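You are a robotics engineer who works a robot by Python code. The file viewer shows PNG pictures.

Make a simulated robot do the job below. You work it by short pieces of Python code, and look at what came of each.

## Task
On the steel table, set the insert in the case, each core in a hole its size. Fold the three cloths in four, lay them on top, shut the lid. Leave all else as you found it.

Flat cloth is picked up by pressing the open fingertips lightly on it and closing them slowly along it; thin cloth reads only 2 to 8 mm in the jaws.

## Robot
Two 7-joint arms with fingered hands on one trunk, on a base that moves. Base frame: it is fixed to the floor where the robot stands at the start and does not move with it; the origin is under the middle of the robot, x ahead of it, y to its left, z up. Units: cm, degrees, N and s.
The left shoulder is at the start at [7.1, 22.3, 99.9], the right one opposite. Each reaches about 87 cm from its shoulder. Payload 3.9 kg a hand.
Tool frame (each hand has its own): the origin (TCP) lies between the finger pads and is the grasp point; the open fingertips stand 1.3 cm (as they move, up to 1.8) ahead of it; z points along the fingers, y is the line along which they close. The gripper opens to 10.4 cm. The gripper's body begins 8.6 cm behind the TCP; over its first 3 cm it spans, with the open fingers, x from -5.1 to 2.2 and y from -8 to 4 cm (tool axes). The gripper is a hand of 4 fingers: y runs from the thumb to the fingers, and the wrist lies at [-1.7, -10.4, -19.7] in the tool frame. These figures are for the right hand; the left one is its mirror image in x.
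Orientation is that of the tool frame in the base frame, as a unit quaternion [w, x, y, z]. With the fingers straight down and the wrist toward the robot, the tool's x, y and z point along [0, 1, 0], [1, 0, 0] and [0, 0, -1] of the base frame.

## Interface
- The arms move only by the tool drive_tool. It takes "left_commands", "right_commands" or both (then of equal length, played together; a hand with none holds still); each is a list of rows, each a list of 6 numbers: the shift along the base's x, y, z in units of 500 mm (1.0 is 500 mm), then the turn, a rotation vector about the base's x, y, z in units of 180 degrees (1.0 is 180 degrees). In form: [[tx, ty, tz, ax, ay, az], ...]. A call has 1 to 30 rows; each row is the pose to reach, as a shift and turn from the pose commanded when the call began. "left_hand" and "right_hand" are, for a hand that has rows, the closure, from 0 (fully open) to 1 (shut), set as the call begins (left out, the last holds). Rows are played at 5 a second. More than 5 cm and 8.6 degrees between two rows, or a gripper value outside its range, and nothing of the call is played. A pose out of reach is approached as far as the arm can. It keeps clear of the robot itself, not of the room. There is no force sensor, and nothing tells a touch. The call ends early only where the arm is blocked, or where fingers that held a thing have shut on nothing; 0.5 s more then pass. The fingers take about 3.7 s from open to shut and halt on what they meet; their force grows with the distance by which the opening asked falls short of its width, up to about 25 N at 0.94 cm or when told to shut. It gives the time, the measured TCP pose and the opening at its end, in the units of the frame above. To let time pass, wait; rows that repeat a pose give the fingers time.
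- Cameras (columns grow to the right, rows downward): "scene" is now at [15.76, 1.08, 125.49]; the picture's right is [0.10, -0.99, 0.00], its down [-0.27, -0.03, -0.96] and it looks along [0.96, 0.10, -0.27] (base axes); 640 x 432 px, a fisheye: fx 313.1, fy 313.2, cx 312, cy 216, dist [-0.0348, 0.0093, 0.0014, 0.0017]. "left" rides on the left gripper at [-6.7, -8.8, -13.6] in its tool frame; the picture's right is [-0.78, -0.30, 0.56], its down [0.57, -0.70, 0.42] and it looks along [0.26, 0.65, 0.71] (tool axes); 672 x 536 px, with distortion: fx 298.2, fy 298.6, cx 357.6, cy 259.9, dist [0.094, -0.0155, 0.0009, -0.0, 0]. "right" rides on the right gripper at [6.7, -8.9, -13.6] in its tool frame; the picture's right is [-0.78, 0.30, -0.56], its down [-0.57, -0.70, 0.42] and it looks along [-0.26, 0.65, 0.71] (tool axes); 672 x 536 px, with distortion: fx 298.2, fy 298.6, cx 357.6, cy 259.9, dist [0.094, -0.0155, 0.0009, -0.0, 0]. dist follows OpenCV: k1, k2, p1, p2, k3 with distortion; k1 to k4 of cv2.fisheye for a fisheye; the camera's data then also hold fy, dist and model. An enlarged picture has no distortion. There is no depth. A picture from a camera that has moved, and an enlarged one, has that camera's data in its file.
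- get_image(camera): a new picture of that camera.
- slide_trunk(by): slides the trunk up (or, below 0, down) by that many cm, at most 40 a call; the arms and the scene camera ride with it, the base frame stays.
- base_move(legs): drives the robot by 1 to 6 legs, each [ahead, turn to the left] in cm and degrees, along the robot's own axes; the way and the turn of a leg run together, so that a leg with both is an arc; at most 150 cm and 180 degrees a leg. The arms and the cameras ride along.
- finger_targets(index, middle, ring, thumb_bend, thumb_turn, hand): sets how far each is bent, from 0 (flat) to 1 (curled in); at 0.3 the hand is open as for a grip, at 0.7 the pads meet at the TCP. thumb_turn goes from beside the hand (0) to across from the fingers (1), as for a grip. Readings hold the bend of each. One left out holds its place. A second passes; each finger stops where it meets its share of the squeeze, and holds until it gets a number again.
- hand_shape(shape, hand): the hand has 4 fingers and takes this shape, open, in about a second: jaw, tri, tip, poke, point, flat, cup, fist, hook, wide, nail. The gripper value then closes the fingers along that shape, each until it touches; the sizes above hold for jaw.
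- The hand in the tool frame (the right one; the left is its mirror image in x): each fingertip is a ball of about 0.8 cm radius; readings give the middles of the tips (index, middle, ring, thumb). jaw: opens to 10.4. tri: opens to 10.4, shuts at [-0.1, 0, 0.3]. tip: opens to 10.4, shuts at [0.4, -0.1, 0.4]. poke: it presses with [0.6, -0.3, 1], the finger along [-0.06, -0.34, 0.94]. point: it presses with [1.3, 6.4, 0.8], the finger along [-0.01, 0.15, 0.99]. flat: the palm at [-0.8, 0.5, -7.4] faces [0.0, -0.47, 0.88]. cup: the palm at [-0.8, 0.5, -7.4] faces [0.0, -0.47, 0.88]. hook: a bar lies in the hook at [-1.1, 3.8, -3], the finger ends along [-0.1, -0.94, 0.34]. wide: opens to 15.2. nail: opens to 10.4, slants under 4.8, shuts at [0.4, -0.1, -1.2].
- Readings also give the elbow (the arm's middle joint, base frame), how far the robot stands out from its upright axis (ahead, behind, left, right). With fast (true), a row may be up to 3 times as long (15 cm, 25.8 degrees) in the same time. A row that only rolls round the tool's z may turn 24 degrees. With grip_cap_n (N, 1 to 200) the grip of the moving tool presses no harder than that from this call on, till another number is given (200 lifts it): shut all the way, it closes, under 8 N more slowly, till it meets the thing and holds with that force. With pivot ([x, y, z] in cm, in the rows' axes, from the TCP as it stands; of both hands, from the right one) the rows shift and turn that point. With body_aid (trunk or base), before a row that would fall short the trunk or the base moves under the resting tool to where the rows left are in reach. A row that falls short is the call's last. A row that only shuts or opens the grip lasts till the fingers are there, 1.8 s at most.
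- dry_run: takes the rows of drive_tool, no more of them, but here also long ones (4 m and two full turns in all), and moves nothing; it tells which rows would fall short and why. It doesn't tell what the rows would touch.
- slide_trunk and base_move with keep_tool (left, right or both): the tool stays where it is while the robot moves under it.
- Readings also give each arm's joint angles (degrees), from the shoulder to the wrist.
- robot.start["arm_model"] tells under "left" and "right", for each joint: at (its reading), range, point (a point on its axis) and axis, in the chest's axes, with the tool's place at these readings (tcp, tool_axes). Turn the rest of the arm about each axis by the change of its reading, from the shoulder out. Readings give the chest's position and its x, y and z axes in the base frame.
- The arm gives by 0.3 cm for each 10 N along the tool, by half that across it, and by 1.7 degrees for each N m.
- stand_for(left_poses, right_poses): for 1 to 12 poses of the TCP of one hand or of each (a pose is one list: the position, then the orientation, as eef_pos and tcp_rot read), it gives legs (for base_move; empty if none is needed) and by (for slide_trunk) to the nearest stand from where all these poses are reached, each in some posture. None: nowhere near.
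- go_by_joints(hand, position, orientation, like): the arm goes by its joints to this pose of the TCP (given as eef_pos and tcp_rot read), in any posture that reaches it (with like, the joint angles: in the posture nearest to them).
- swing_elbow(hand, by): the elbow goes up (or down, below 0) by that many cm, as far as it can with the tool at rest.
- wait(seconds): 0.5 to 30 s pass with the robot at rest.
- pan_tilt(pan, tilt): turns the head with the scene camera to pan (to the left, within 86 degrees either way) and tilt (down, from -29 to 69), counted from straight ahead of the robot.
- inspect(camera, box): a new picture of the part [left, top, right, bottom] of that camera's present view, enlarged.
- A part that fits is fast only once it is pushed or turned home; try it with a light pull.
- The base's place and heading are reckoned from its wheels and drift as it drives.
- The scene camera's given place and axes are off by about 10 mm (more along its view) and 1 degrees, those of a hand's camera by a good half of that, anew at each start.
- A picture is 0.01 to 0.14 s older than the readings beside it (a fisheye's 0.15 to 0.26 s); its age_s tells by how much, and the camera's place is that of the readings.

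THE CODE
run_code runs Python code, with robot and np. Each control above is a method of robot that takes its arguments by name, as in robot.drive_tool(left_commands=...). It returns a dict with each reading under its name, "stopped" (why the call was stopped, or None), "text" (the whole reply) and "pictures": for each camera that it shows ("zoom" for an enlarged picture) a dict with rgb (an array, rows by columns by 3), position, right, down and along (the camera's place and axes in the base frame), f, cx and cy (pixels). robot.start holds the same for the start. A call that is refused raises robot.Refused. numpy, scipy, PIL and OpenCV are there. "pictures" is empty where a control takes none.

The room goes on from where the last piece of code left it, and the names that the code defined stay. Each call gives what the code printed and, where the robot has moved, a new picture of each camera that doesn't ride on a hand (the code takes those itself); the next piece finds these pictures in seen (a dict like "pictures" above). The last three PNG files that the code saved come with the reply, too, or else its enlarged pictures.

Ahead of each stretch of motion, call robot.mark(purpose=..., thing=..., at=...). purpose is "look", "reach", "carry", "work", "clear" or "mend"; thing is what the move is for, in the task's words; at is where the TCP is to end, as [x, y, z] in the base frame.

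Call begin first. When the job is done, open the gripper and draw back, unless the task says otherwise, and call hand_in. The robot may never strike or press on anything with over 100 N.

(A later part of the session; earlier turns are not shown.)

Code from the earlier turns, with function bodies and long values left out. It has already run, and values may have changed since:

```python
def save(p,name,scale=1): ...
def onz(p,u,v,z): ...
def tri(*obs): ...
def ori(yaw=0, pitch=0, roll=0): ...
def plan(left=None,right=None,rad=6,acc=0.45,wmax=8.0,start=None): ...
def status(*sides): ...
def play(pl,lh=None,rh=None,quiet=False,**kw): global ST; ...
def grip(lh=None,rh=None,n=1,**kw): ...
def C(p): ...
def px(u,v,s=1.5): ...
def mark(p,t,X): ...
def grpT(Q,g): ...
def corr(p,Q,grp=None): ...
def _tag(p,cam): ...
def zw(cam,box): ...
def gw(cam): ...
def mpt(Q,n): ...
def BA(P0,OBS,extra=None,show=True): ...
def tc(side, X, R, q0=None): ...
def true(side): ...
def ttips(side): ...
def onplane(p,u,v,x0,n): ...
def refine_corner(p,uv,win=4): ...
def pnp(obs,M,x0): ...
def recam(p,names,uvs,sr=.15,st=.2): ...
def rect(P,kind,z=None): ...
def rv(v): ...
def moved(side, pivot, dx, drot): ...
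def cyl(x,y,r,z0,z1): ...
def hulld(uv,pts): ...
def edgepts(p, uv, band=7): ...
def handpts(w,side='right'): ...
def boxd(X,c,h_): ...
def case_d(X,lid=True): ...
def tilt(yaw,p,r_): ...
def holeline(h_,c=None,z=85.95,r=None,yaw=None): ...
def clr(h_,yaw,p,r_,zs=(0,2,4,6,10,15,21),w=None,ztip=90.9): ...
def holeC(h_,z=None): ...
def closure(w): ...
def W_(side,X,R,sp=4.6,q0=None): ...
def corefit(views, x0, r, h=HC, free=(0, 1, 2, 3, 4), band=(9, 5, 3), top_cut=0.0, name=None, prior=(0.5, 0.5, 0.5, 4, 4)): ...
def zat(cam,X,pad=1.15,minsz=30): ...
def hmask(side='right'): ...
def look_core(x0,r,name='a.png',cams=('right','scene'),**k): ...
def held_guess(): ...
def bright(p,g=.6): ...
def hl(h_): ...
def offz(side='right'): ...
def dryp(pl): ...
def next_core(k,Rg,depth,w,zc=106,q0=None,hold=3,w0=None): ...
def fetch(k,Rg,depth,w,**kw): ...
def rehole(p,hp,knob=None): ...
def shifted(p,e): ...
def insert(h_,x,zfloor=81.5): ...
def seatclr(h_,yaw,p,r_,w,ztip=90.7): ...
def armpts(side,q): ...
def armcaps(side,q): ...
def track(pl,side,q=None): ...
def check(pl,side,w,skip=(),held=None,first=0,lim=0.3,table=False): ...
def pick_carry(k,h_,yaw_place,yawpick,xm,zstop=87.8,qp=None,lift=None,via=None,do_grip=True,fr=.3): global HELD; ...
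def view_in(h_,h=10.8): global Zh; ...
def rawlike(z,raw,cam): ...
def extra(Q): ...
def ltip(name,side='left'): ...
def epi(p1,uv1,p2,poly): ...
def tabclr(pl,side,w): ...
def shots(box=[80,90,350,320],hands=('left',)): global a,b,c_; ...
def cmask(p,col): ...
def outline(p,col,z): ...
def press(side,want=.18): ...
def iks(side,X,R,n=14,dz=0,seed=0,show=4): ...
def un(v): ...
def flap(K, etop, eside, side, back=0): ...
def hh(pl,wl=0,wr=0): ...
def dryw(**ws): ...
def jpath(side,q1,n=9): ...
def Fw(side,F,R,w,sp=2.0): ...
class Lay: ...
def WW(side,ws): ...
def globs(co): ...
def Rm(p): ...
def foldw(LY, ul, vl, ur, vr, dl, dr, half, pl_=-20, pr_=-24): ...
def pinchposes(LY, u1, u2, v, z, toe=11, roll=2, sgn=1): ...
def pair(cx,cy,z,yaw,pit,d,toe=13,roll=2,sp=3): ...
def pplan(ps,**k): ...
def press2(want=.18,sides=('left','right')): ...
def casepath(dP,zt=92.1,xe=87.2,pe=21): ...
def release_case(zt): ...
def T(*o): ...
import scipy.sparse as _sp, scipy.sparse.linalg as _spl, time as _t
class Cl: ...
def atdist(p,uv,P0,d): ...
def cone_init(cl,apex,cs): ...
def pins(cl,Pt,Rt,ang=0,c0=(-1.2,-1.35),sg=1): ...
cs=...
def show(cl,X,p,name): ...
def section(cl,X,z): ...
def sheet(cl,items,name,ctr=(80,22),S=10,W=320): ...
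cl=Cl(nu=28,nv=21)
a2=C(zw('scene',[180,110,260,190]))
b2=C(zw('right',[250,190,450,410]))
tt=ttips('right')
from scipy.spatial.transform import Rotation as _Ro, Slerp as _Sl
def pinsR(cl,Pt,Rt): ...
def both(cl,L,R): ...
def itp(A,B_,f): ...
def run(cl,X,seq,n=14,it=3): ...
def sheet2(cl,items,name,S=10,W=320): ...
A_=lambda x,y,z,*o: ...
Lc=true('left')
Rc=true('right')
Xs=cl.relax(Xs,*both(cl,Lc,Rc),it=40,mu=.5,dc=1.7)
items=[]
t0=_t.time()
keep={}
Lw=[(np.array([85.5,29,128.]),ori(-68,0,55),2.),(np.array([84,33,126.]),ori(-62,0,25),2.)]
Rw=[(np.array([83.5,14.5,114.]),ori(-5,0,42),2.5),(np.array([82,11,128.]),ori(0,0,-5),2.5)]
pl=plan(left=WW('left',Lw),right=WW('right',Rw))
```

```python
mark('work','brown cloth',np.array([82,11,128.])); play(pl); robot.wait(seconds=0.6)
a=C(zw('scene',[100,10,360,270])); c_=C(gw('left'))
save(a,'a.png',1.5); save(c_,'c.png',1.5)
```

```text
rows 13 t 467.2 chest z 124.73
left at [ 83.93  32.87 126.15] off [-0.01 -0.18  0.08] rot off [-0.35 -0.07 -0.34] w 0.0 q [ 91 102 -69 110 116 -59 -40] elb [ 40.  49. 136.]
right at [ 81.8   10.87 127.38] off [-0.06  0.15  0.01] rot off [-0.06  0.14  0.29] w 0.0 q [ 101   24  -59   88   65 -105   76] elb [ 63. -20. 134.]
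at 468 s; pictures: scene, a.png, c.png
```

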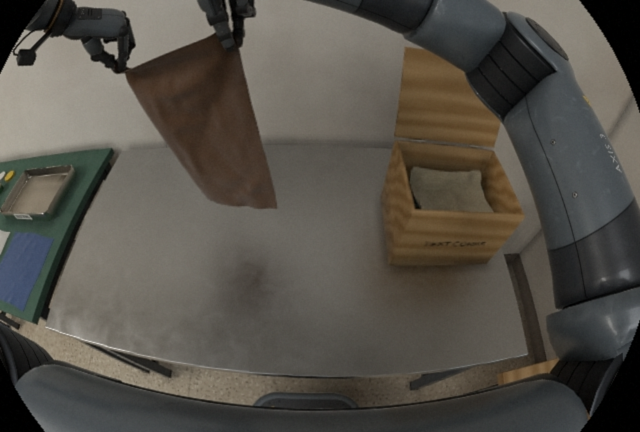

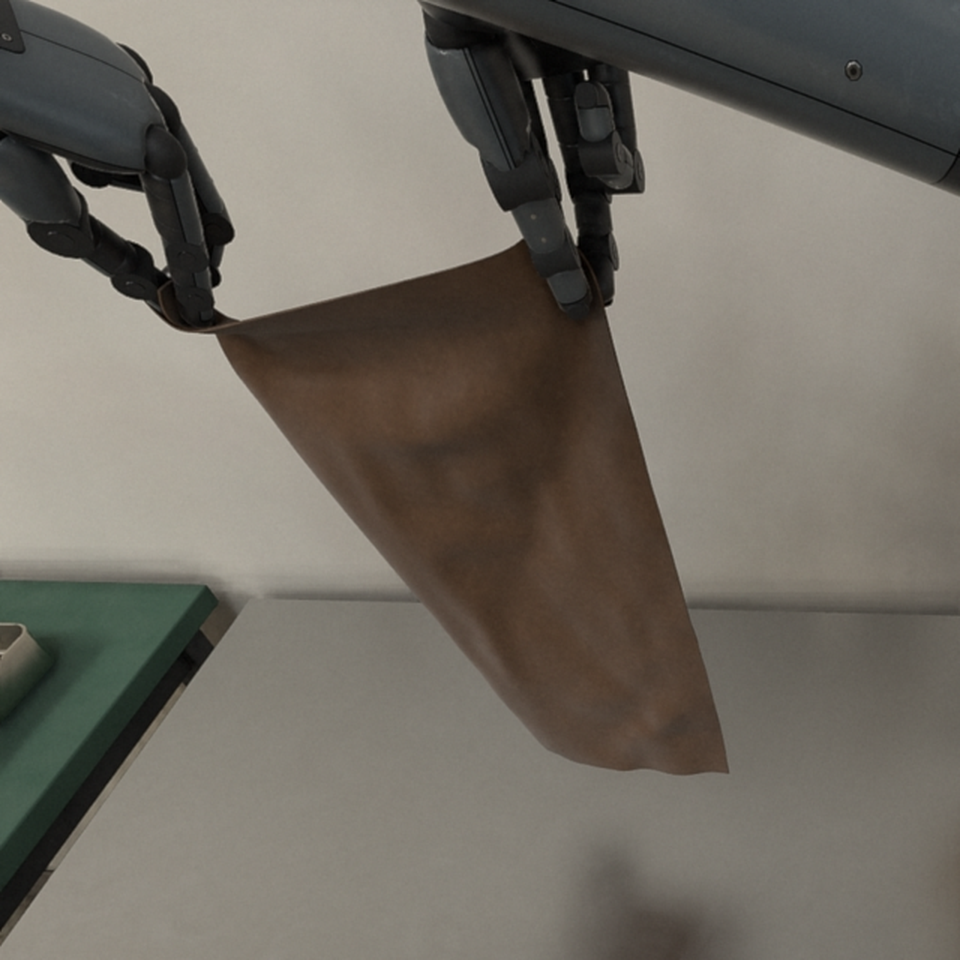

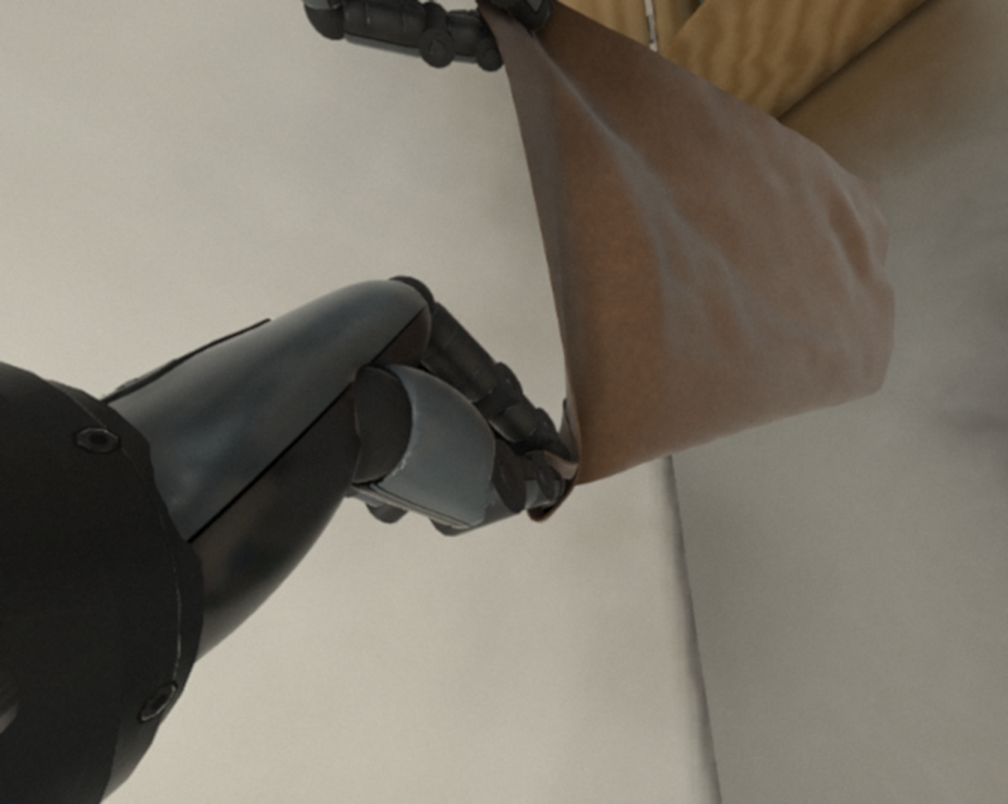

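```python
Lw=[(np.array([83.5,32.7,123.5]),ori(-58,0,16),0.7),(np.array([81,36,119.]),ori(-42,0,-12),2.),(np.array([76,33,107.]),ori(-12,0,-62),2.5)]
pl=plan(left=WW('left',Lw),rad=2.5)
assert dryp(pl); print(track(pl,'left')[-1])
print([round(float(np.linalg.norm(np.array(l[0])-np.array(pl['left'][0][0]))),1) for l in pl['left']])
mark('clear','brown cloth',np.array([76,33,107.])); play(pl,lh=closure(3.4)); robot.wait(seconds=1.0)
a=C(zw('scene',[130,20,350,260])); c_=C(gw('left')); b=C(gw('right'))
save(a,'a.png',1.5); save(c_,'c.png',1.5); save(b,'b.png',1.5)
```

```text
18 rows: every row is in reach
[  0.08  52.73  19.98 101.43 113.2  -76.88  13.89]
[0.0, 0.7, 1.3, 2.0, 2.5, 3.2, 4.5, 5.9, 7.3, 8.8, 10.3, 12.0, 13.6, 15.3, 17.0, 18.7, 19.8, 20.2]
rows 18 t 473.7 chest z 124.78
left at [ 76.04  33.08 107.02] off [ 0.06  0.03 -0.05] rot off [-0.01  0.05 -0.13] w 3.58 q [  6  94 -16  94 164 -55 -15] elb [ 37.  51. 126.]
at 475 s; pictures: scene, a.png, c.png, b.png
```

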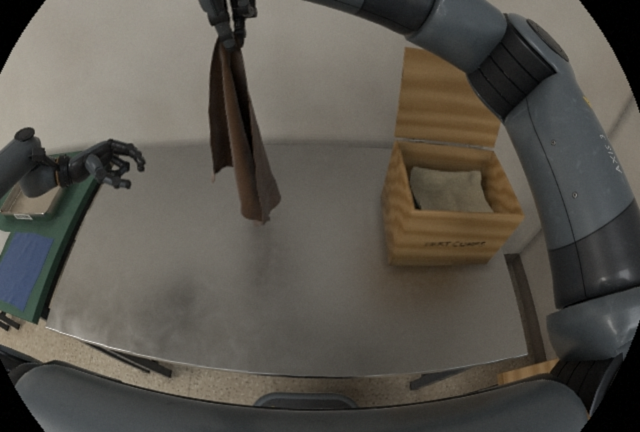

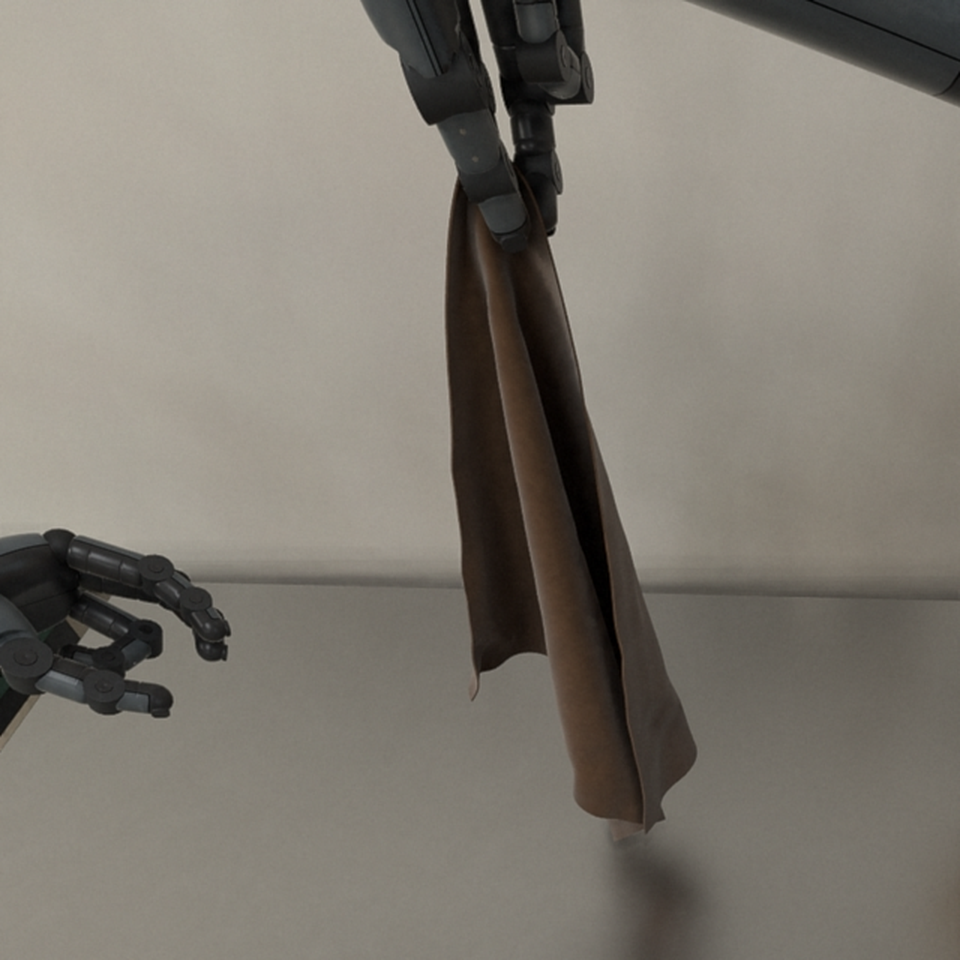

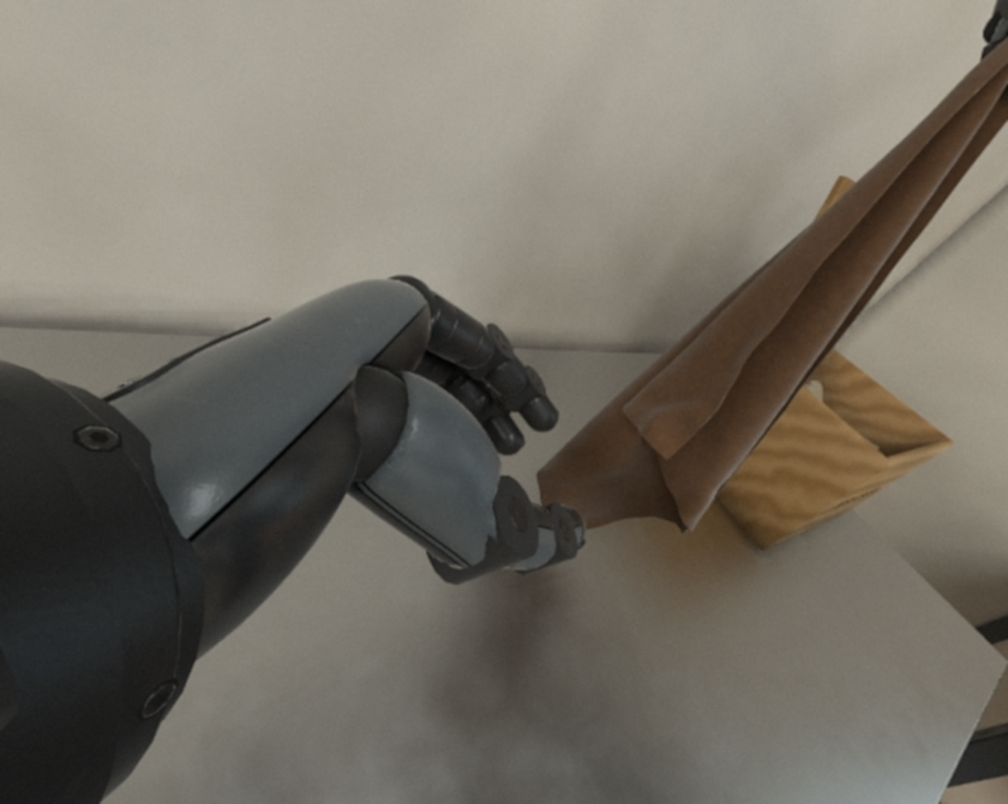

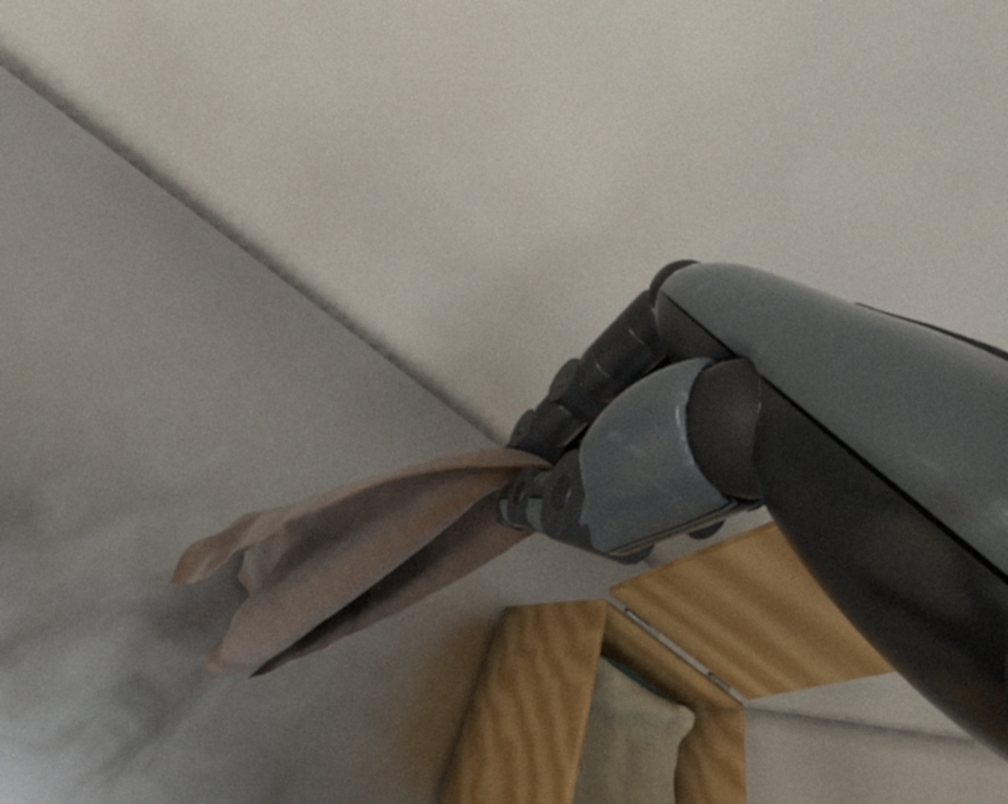

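```python
a2=C(zw('scene',[190,120,280,210])); save(a2,'a.png',1.5)
c2=C(zw('left',[380,170,580,360])); save(c2,'c.png',1.5)
b2=C(zw('right',[90,280,270,460])); save(b2,'b.png',1.5)
print(robot.start['arm_model']['left'])
```

```text
{'at': [3.42, 134.05, 39.01, 62.31, 122.89, -102.93, 4.07], 'range': [[-66.0, 170.0], [-23.0, 147.0], [-147.0, 147.0], [2.0, 144.0], [-164.0, 164.0], [-115.0, 115.0], [-172.0, 172.0]], 'point': [[6.99, 15.34, 0.01], [7.11, 22.29, 0.01], [6.87, 28.53, 6.04], [8.54, 41.73, 21.58], [14.47, 43.54, 31.03], [29.74, 48.16, 48.93], [33.03, 48.16, 44.53]], 'axis': [[0.0, -0.9553, -0.2957], [0.9982, -0.0176, 0.0571], [0.027, -0.7189, -0.6946], [0.6698, 0.5288, -0.5213], [-0.6445, 0.0655, -0.7618], [-0.0541, -0.9977, -0.04], [-0.5991, 0.0004, 0.8006]], 'slides': [False, False, False, False, False, False, False], 'tcp': [40.12, 46.46, 29.25], 'tool_axes': [[-0.0027, 1.0, -0.0025], [1.0, 0.0027, -0.0034], [-0.0033, -0.0025, -1.0]]}
at 479 s; pictures: a.png, c.png, b.png
```

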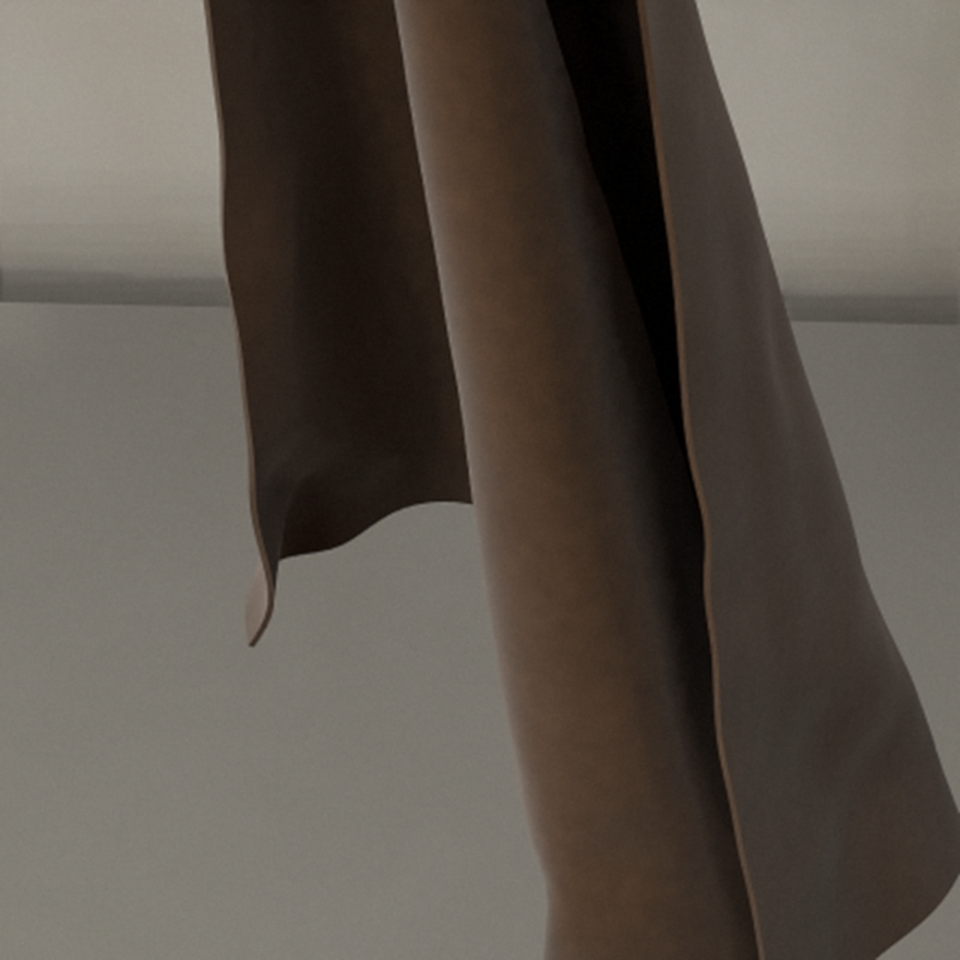

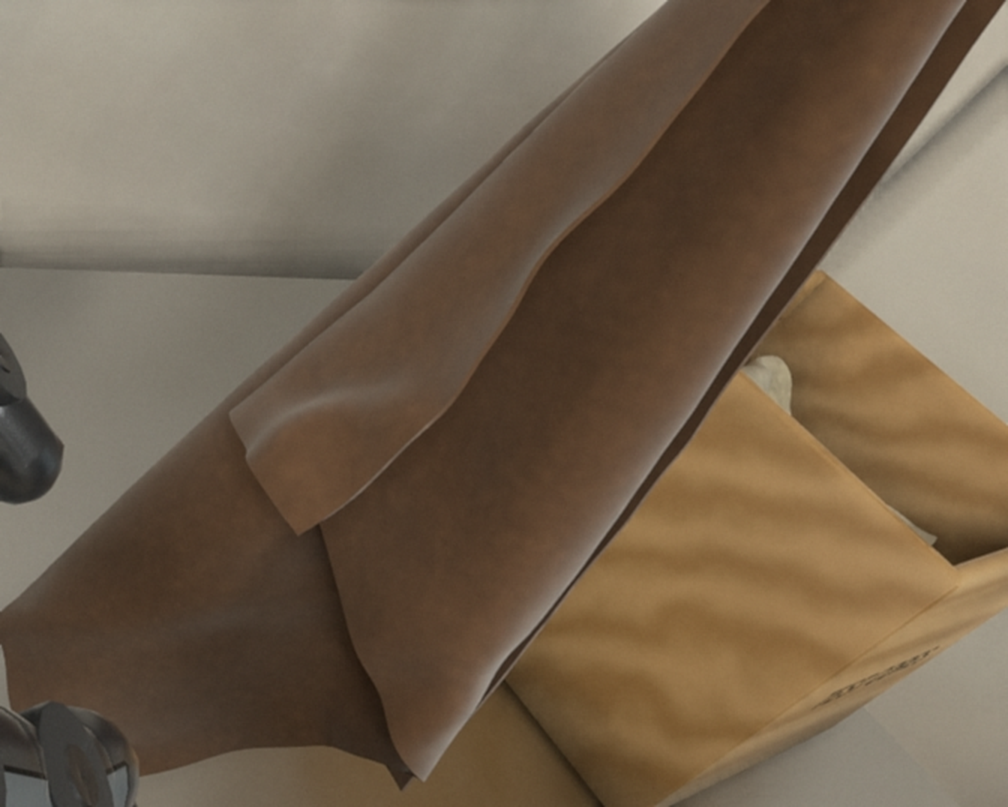

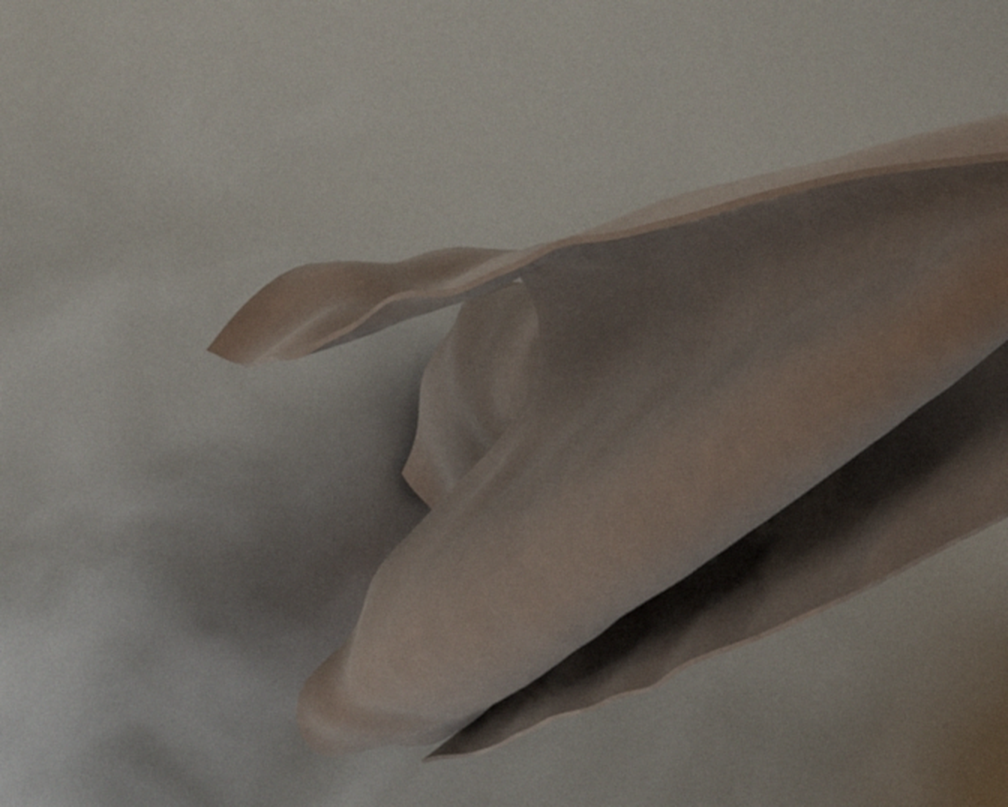

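```python
K=tri((a2,*px(253,646)),(c2,*px(299,534)),(b2,*px(207,349))); print('K',K, tri((a2,*px(253,646)),(c2,*px(299,534))))
pE=[(299,534),(350,500),(400,455),(450,405),(490,345),(540,265),(580,220),(630,175),(700,85),(770,0)]
for q in [(271,600),(266,560),(255,510),(248,430),(238,330),(225,240),(220,120)]: print('edge',epi(a2,q,c2,pE))
pH=[(299,534),(270,495),(247,460),(245,445),(229,413)]
for q in [(245,615),(255,575),(285,558),(335,548)]: print('hem',epi(a2,q,c2,pH))
pH2=[(207,349),(250,300),(290,270),(330,262),(385,265),(420,254),(460,247),(520,250)]
for q in [(270,495),(247,460),(229,413)]: print('hem',epi(c2,q,b2,pH2))
print('pleat tip',tri((c2,*px(425,780)),(b2,*px(315,745))), 'D',tri((c2,*px(402,790)),(b2,*px(424,761))))
for z in (102,104,108):
    print(z,'pleat left outline from above',[onz(b2,*px(*q),z) for q in [(350,660),(400,550),(480,450),(535,380),(535,300)]])
status()
```

```text
K (array([ 79.34,  19.09, 101.77]), [0.41, 0.3, 0.46]) (array([ 79.22,  18.77, 101.74]), [0.23, 0.23])
edge (array([ 79.36,  18.27, 102.56]), 0.0)
edge (array([ 79.22,  18.02, 103.76]), 0.0)
edge (array([ 79.15,  17.87, 105.11]), 0.02)
edge (array([ 79.24,  17.52, 106.99]), 0.02)
edge (array([ 79.65,  17.26, 108.98]), 0.02)
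edge (array([ 79.96,  17.1 , 110.7 ]), 0.0)
edge (array([ 80.02,  16.54, 113.14]), 0.02)
hem (array([ 79.46,  18.94, 102.03]), 0.0)
hem (array([ 80.53,  18.96, 102.07]), 0.0)
hem (array([ 81.26,  18.58, 101.84]), 0.0)
hem (array([ 82.04,  17.84, 101.37]), 0.02)
hem (array([ 80.31,  19.49, 102.43]), 0.0)
hem (array([ 81.51,  19.28, 102.38]), 0.0)
hem (array([ 84.78,  15.66, 100.39]), 0.0)
pleat tip (array([74.36, 11.93, 95.45]), [0.03, 0.03]) D (array([75.08,  8.88, 92.19]), [0.08, 0.08])
102 pleat left outline from above [array([ 75.7 ,  13.26, 102.  ]), array([ 77.82,  13.74, 102.  ]), array([ 80.23,  13.58, 102.  ]), array([ 82.06,  13.48, 102.  ]), array([ 83.6 ,  14.59, 102.  ])]
104 pleat left outline from above [array([ 75.58,  13.53, 104.  ]), array([ 77.59,  13.98, 104.  ]), array([ 79.87,  13.83, 104.  ]), array([ 81.61,  13.73, 104.  ]), array([ 83.07,  14.78, 104.  ])]
108 pleat left outline from above [array([ 75.34,  14.06, 108.  ]), array([ 77.13,  14.46, 108.  ]), array([ 79.16,  14.32, 108.  ]), array([ 80.71,  14.24, 108.  ]), array([ 82.01,  15.17, 108.  ])]
left at [ 76.04  33.08 107.02] off [ 0.06  0.03 -0.05] rot off [-0.01  0.05 -0.13] w 3.58 q [  6  94 -16  94 164 -55 -15] elb [ 37.  51. 126.]
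right at [ 81.89  10.73 127.32] off [ 0.03  0.01 -0.05] rot off [-0.01  0.04  0.3 ] w 0.0 q [ 101   24  -59   88   64 -105   76] elb [ 63. -21. 134.]
at 479 s; pictures: none, as the robot has not moved
```

```python
def Rz2(d): c,s=np.cos(np.radians(d)),np.sin(np.radians(d)); return np.array([[c,-s,0],[s,c,0],[0,0,1]])
Pr=true('right')[0]; K0=np.array([79.3,18.9,101.8])
for ry,PR in [(-45,[80,8,128.]),(-50,[78,6,128.])]:
    PR=np.array(PR); Kp=PR+Rz2(ry)@(K0-Pr); ly=75+ry
    Rl_=ori(ly,0,-74); pin=Kp+1.9*Rl_[:,2]+np.array([0,-.3,2.3]); pre=pin-9*Rl_[:,2]
    pl=plan(left=WW('left',[(pre,Rl_,2.5)]),right=WW('right',[(PR,ori(ry,0,-5),2.)]),wmax=6)
    print(ry,Kp,pre,dryp(pl)); hh(pl,3.4,0); print(track(pl,'left')[-1],track(pl,'right')[-1])
    pl2=plan(left=WW('left',[(pre,Rl_,2.5),(pin,Rl_,2.5)]),right=WW('right',[(PR,ori(ry,0,-5),2.)]),wmax=6); print(dryp(pl2)); hh(pl2,3.4,0)
```

```text
10 rows: every row is in reach
-45 [ 83.73  15.58 101.93] [ 80.31  21.19 106.19] True
hand-hand 20.8 at row 9
[-14.79  49.04 -10.2  129.86  18.38 -21.54 105.85] [ 137.09   21.74 -100.65   76.93  111.52 -100.37  113.15]
Traceback (most recent call last):
  File "code211", line 8, in <module>
    pl2=plan(left=WW('left',[(pre,Rl_,2.5),(pin,Rl_,2.5)]),right=WW('right',[(PR,ori(ry,0,-5),2.)]),wmax=6); print(dryp(pl2)); hh(pl2,3.4,0)
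  File "code13", line 33, in plan
    c=np.maximum(c,np.maximum(d/sp,a/wmax));c0=np.maximum(c0,np.maximum(d/4.6,a/wmax))
ValueError: operands could not be broadcast together with shapes (120,) (60,)
at 479 s; pictures: scene
```

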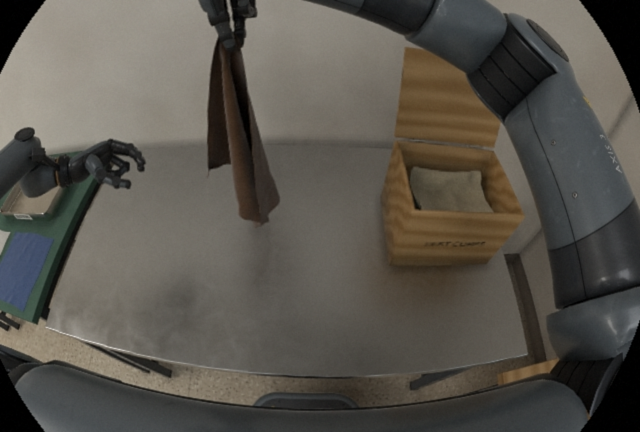

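```python
LY=Lay([75,11],-50,23.5,-55,-32)
Lw_,Rw_=LY.wps([(11.5,120.5,0,3.5)],3.0,3.4); print(Lw_,Rw_)
for ry,PR in [(-50,[80,7,128.]),(-50,[84,8,128.])]:
    PR=np.array(PR); Kp=PR+Rz2(ry)@(K0-Pr); ly=70+ry
    Rl_=ori(ly,0,-72); pin=Kp+1.9*Rl_[:,2]+np.array([0,-.3,2.3]); pre=pin-9*Rl_[:,2]
    pl=plan(left=WW('left',[(pre,Rl_,2.5)]),right=WW('right',[(PR,ori(ry,0,-5),2.)]),wmax=6)
    print(ry,Kp,pre,dryp(pl))
    pl2=plan(left=WW('left',[(pre,Rl_,4),(pin,Rl_,4),((pin+Lw_[0][0])/2+[2,3,0],ori(-15,0,-35),4),Lw_[0]]),right=WW('right',[(PR,ori(ry,0,-5),4),(PR,ori(ry,0,-5),4),((PR+Rw_[0][0])/2,ori(-50,0,0),4),Rw_[0]]),rad=1)
    print(dryp(pl2)); hh(pl2,3.4,0); print(np.array(track(pl2,'left')).round()[::2]); print(np.array(track(pl2,'right')).round()[::4])
```

```text
Traceback (most recent call last):
  File "code212", line 2, in <module>
    Lw_,Rw_=LY.wps([(11.5,120.5,0,3.5)],3.0,3.4); print(Lw_,Rw_)
            ~~~~~~^^^^^^^^^^^^^^^^^^^^^^^^^^^^^^
  File "code128", line 7, in wps
    L=[(s.P(u+dl[0],s.d/2+dl[1],z+dl[2]),ori(s.yl,p),sp) for u,z,p,sp in pts]; R=[(s.P(u+dr[0],-s.d/2+dr[1],z+dr[2]),ori(s.yr,p),sp) for u,z,p,sp in pts]
              ~~^^^
TypeError: 'float' object is not subscriptable
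at 479 s; pictures: none, as the robot has not moved
```

```python
Z3=(0,0,0)
Lw_,Rw_=LY.wps([(11.5,120.5,0,3.5)],Z3,Z3); print(Lw_[0][0],Rw_[0][0])
for ry,PR in [(-42,[80,7,128.]),(-42,[85,8,128.])]:
    PR=np.array(PR); Kp=PR+Rz2(ry)@(K0-Pr); ly=68+ry
    Rl_=ori(ly,0,-72); pin=Kp+1.9*Rl_[:,2]+np.array([0,-.3,2.3]); pre=pin-9*Rl_[:,2]
    pl=plan(left=WW('left',[(pre,Rl_,2.5)]),right=WW('right',[(PR,ori(ry,0,-5),2.)]),wmax=6)
    print(ry,Kp,pre,dryp(pl))
    pl2=plan(left=WW('left',[(pre,Rl_,4),(pin,Rl_,4),((pin+Lw_[0][0])/2+[2,3,0],ori(-15,0,-35),4),Lw_[0]]),right=WW('right',[(PR,ori(ry,0,-5),4),(PR,ori(ry,0,-5),4),((PR+Rw_[0][0])/2,ori(-37,0,0),4),Rw_[0]]),rad=1)
    print(dryp(pl2)); hh(pl2,3.4,0); print(np.array(track(pl2,'left')).round()[::2]); print(np.array(track(pl2,'right')).round()[::4])
```

```text
[ 91.39   9.74 120.5 ] [ 73.39  -5.36 120.5 ]
10 rows: every row is in reach
-42 [ 83.33  14.77 101.93] [ 80.37  20.54 106.42] True
24 rows: every row is in reach
True
hand-hand 8.7 at row 19
[[ -2.  89.  -5.  97. 156. -54.  -9.]
 [-12.  70.  12. 113. 124. -43.  18.]
 [-16.  67.   3. 128.  86. -20.  55.]
 [-10.  54. -14. 129.  22. -21. 105.]
 [ -2.  34. -19. 123.  19. -32.  92.]
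 [  8.  41. -15. 122.  43. -41.  72.]
 [ 21.  50. -16. 116.  63. -50.  57.]
 [ 36.  55. -21. 107.  77. -60.  43.]
 [ 48.  56. -27.  99.  84. -67.  30.]
 [ 58.  56. -33.  95.  88. -71.  18.]
 [ 69.  55. -40.  91.  91. -73.   6.]
 [ 78.  55. -49.  88.  95. -73.  -4.]]
[[ 108.   28.  -67.   89.   73. -100.   80.]
 [ 134.   28.  -96.   85.  103.  -94.  104.]
 [ 137.   26. -100.   82.  110.  -99.  112.]
 [ 135.   37.  -98.  100.  105.  -94.  118.]
 [ 132.   47.  -97.  114.  100.  -92.  122.]
 [ 129.   56.  -97.  125.   95.  -90.  122.]]
10 rows: every row is in reach
-42 [ 88.33  15.77 101.93] [ 85.37  21.54 106.42] True
24 rows: every row is in reach
True
hand-hand 8.7 at row 19
[[ -3.  86.  -1.  98. 151. -55.  -6.]
 [ -7.  66.  10. 110. 119. -46.  20.]
 [ -7.  57.   2. 121.  84. -31.  51.]
 [ -1.  45. -11. 121.  38. -28.  86.]
 [  6.  29. -15. 114.  28. -34.  82.]
 [ 15.  40. -15. 113.  48. -42.  67.]
 [ 26.  48. -17. 108.  66. -51.  53.]
 [ 40.  53. -23.  99.  79. -60.  39.]
 [ 52.  55. -30.  93.  86. -66.  27.]
 [ 62.  56. -37.  91.  90. -68.  16.]
 [ 71.  56. -43.  89.  93. -72.   5.]
 [ 79.  56. -51.  88.  96. -72.  -4.]]
[[ 113.   30.  -74.   89.   79.  -95.   81.]
 [ 131.   23.  -97.   74.  101.  -94.   98.]
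 [ 132.   18. -101.   66.  106.  -99.  104.]
 [ 132.   33.  -99.   91.  103.  -94.  113.]
 [ 131.   45.  -98.  110.   98.  -91.  119.]
 [ 129.   56.  -97.  124.   95.  -90.  121.]]
at 479 s; pictures: scene
```

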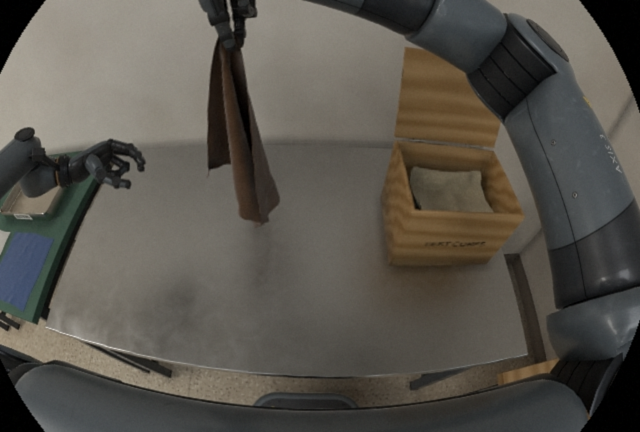

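```python
ry=-42; PR=np.array([84,8,128.]); Kp=PR+Rz2(ry)@(K0-Pr); ly=66+ry
Rl_=ori(ly,0,-72); pin=Kp+1.9*Rl_[:,2]+np.array([0,-.3,2.3]); pre=pin-9*Rl_[:,2]
pl=plan(left=WW('left',[(pre,Rl_,2.5)]),right=WW('right',[(PR,ori(ry,0,-5),2.)]),wmax=5)
assert dryp(pl); assert hh(pl,3.4,0)>1.5
mark('reach','brown cloth',pre); play(pl); robot.wait(seconds=1.5)
a=C(zw('scene',[150,20,350,240])); c_=C(gw('left')); b=C(gw('right'))
save(a,'a.png',1.5); save(c_,'c.png',1.5); save(b,'b.png',1.5)
```

```text
11 rows: every row is in reach
hand-hand 21.1 at row 10
rows 11 t 481.8 chest z 124.82
left at [ 84.69  21.61 106.44] off [ 0.03 -0.02 -0.04] rot off [ 0.03 -0.17 -0.28] w 3.58 q [ 37  94 -54 122 154  12  14] elb [ 41.  50. 128.]
right at [ 83.94   7.7  127.47] off [0.04 0.02 0.01] rot off [-0.11  0.15  0.34] w 0.0 q [ 126   20  -91   69   97 -105  107] elb [ 58. -15. 144.]
at 484 s; pictures: scene, a.png, c.png, b.png
```

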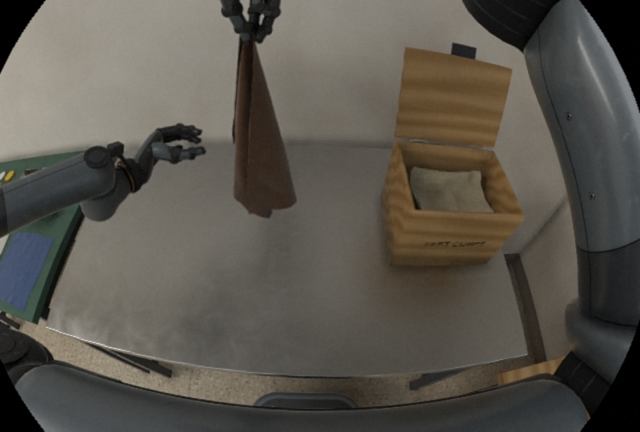

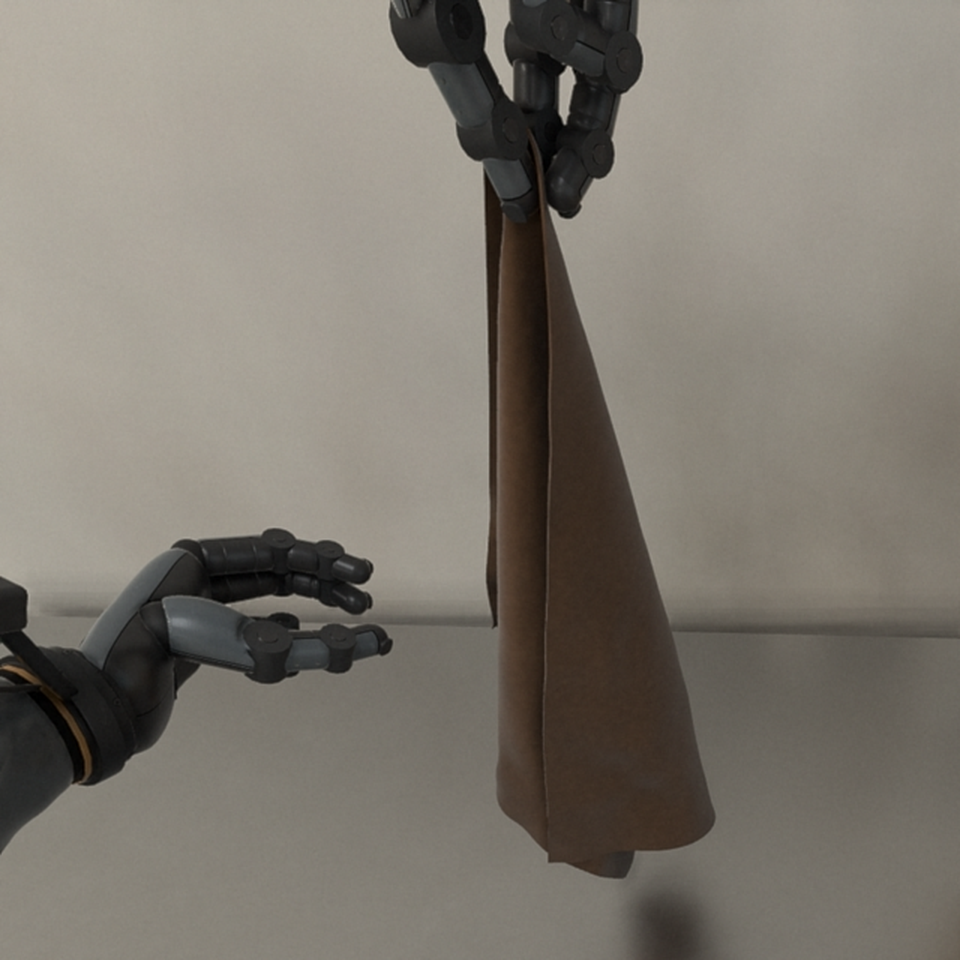

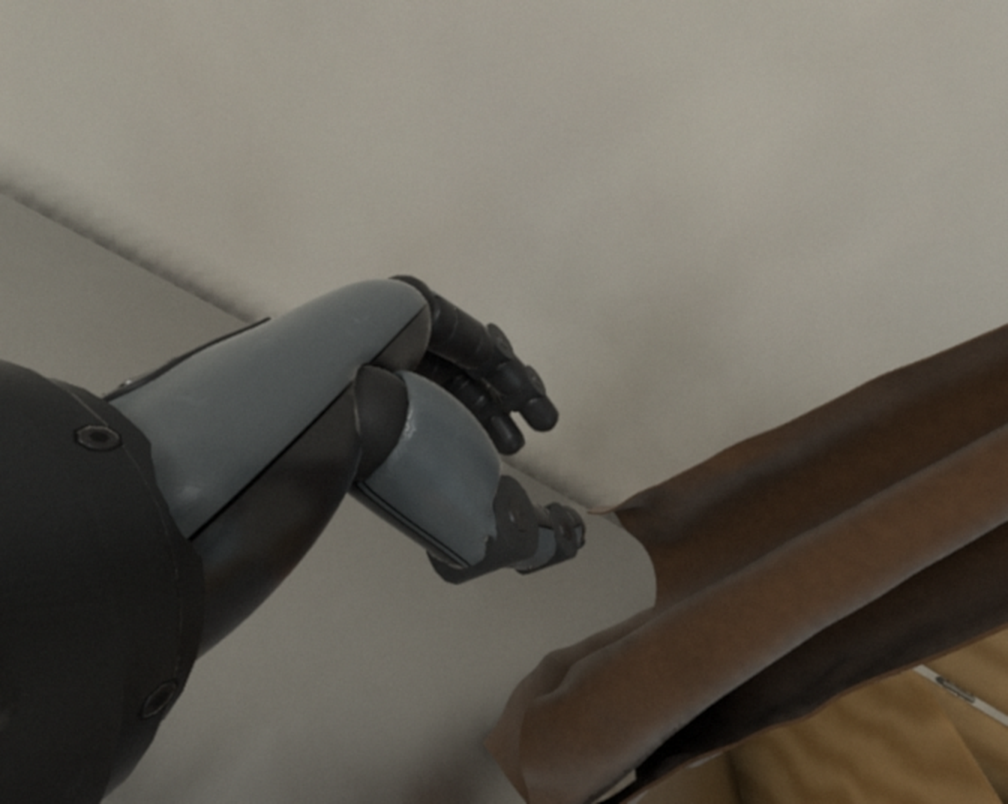

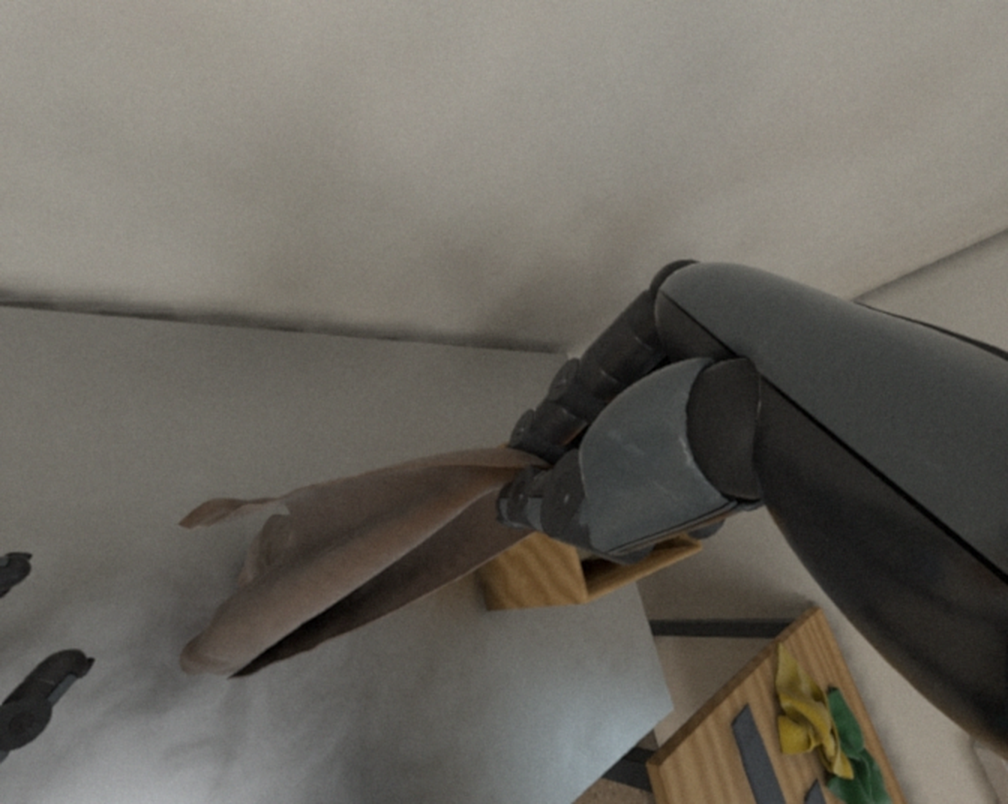

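```python
a2=C(zw('scene',[205,105,265,165])); save(a2,'a.png',1.5)
c2=C(zw('left',[360,260,560,450])); save(bright(c2),'c.png',1.5)
b2=C(zw('right',[100,290,280,470])); save(bright(b2),'b.png',1.5)
```

```text
at 484 s; pictures: a.png, c.png, b.png
```

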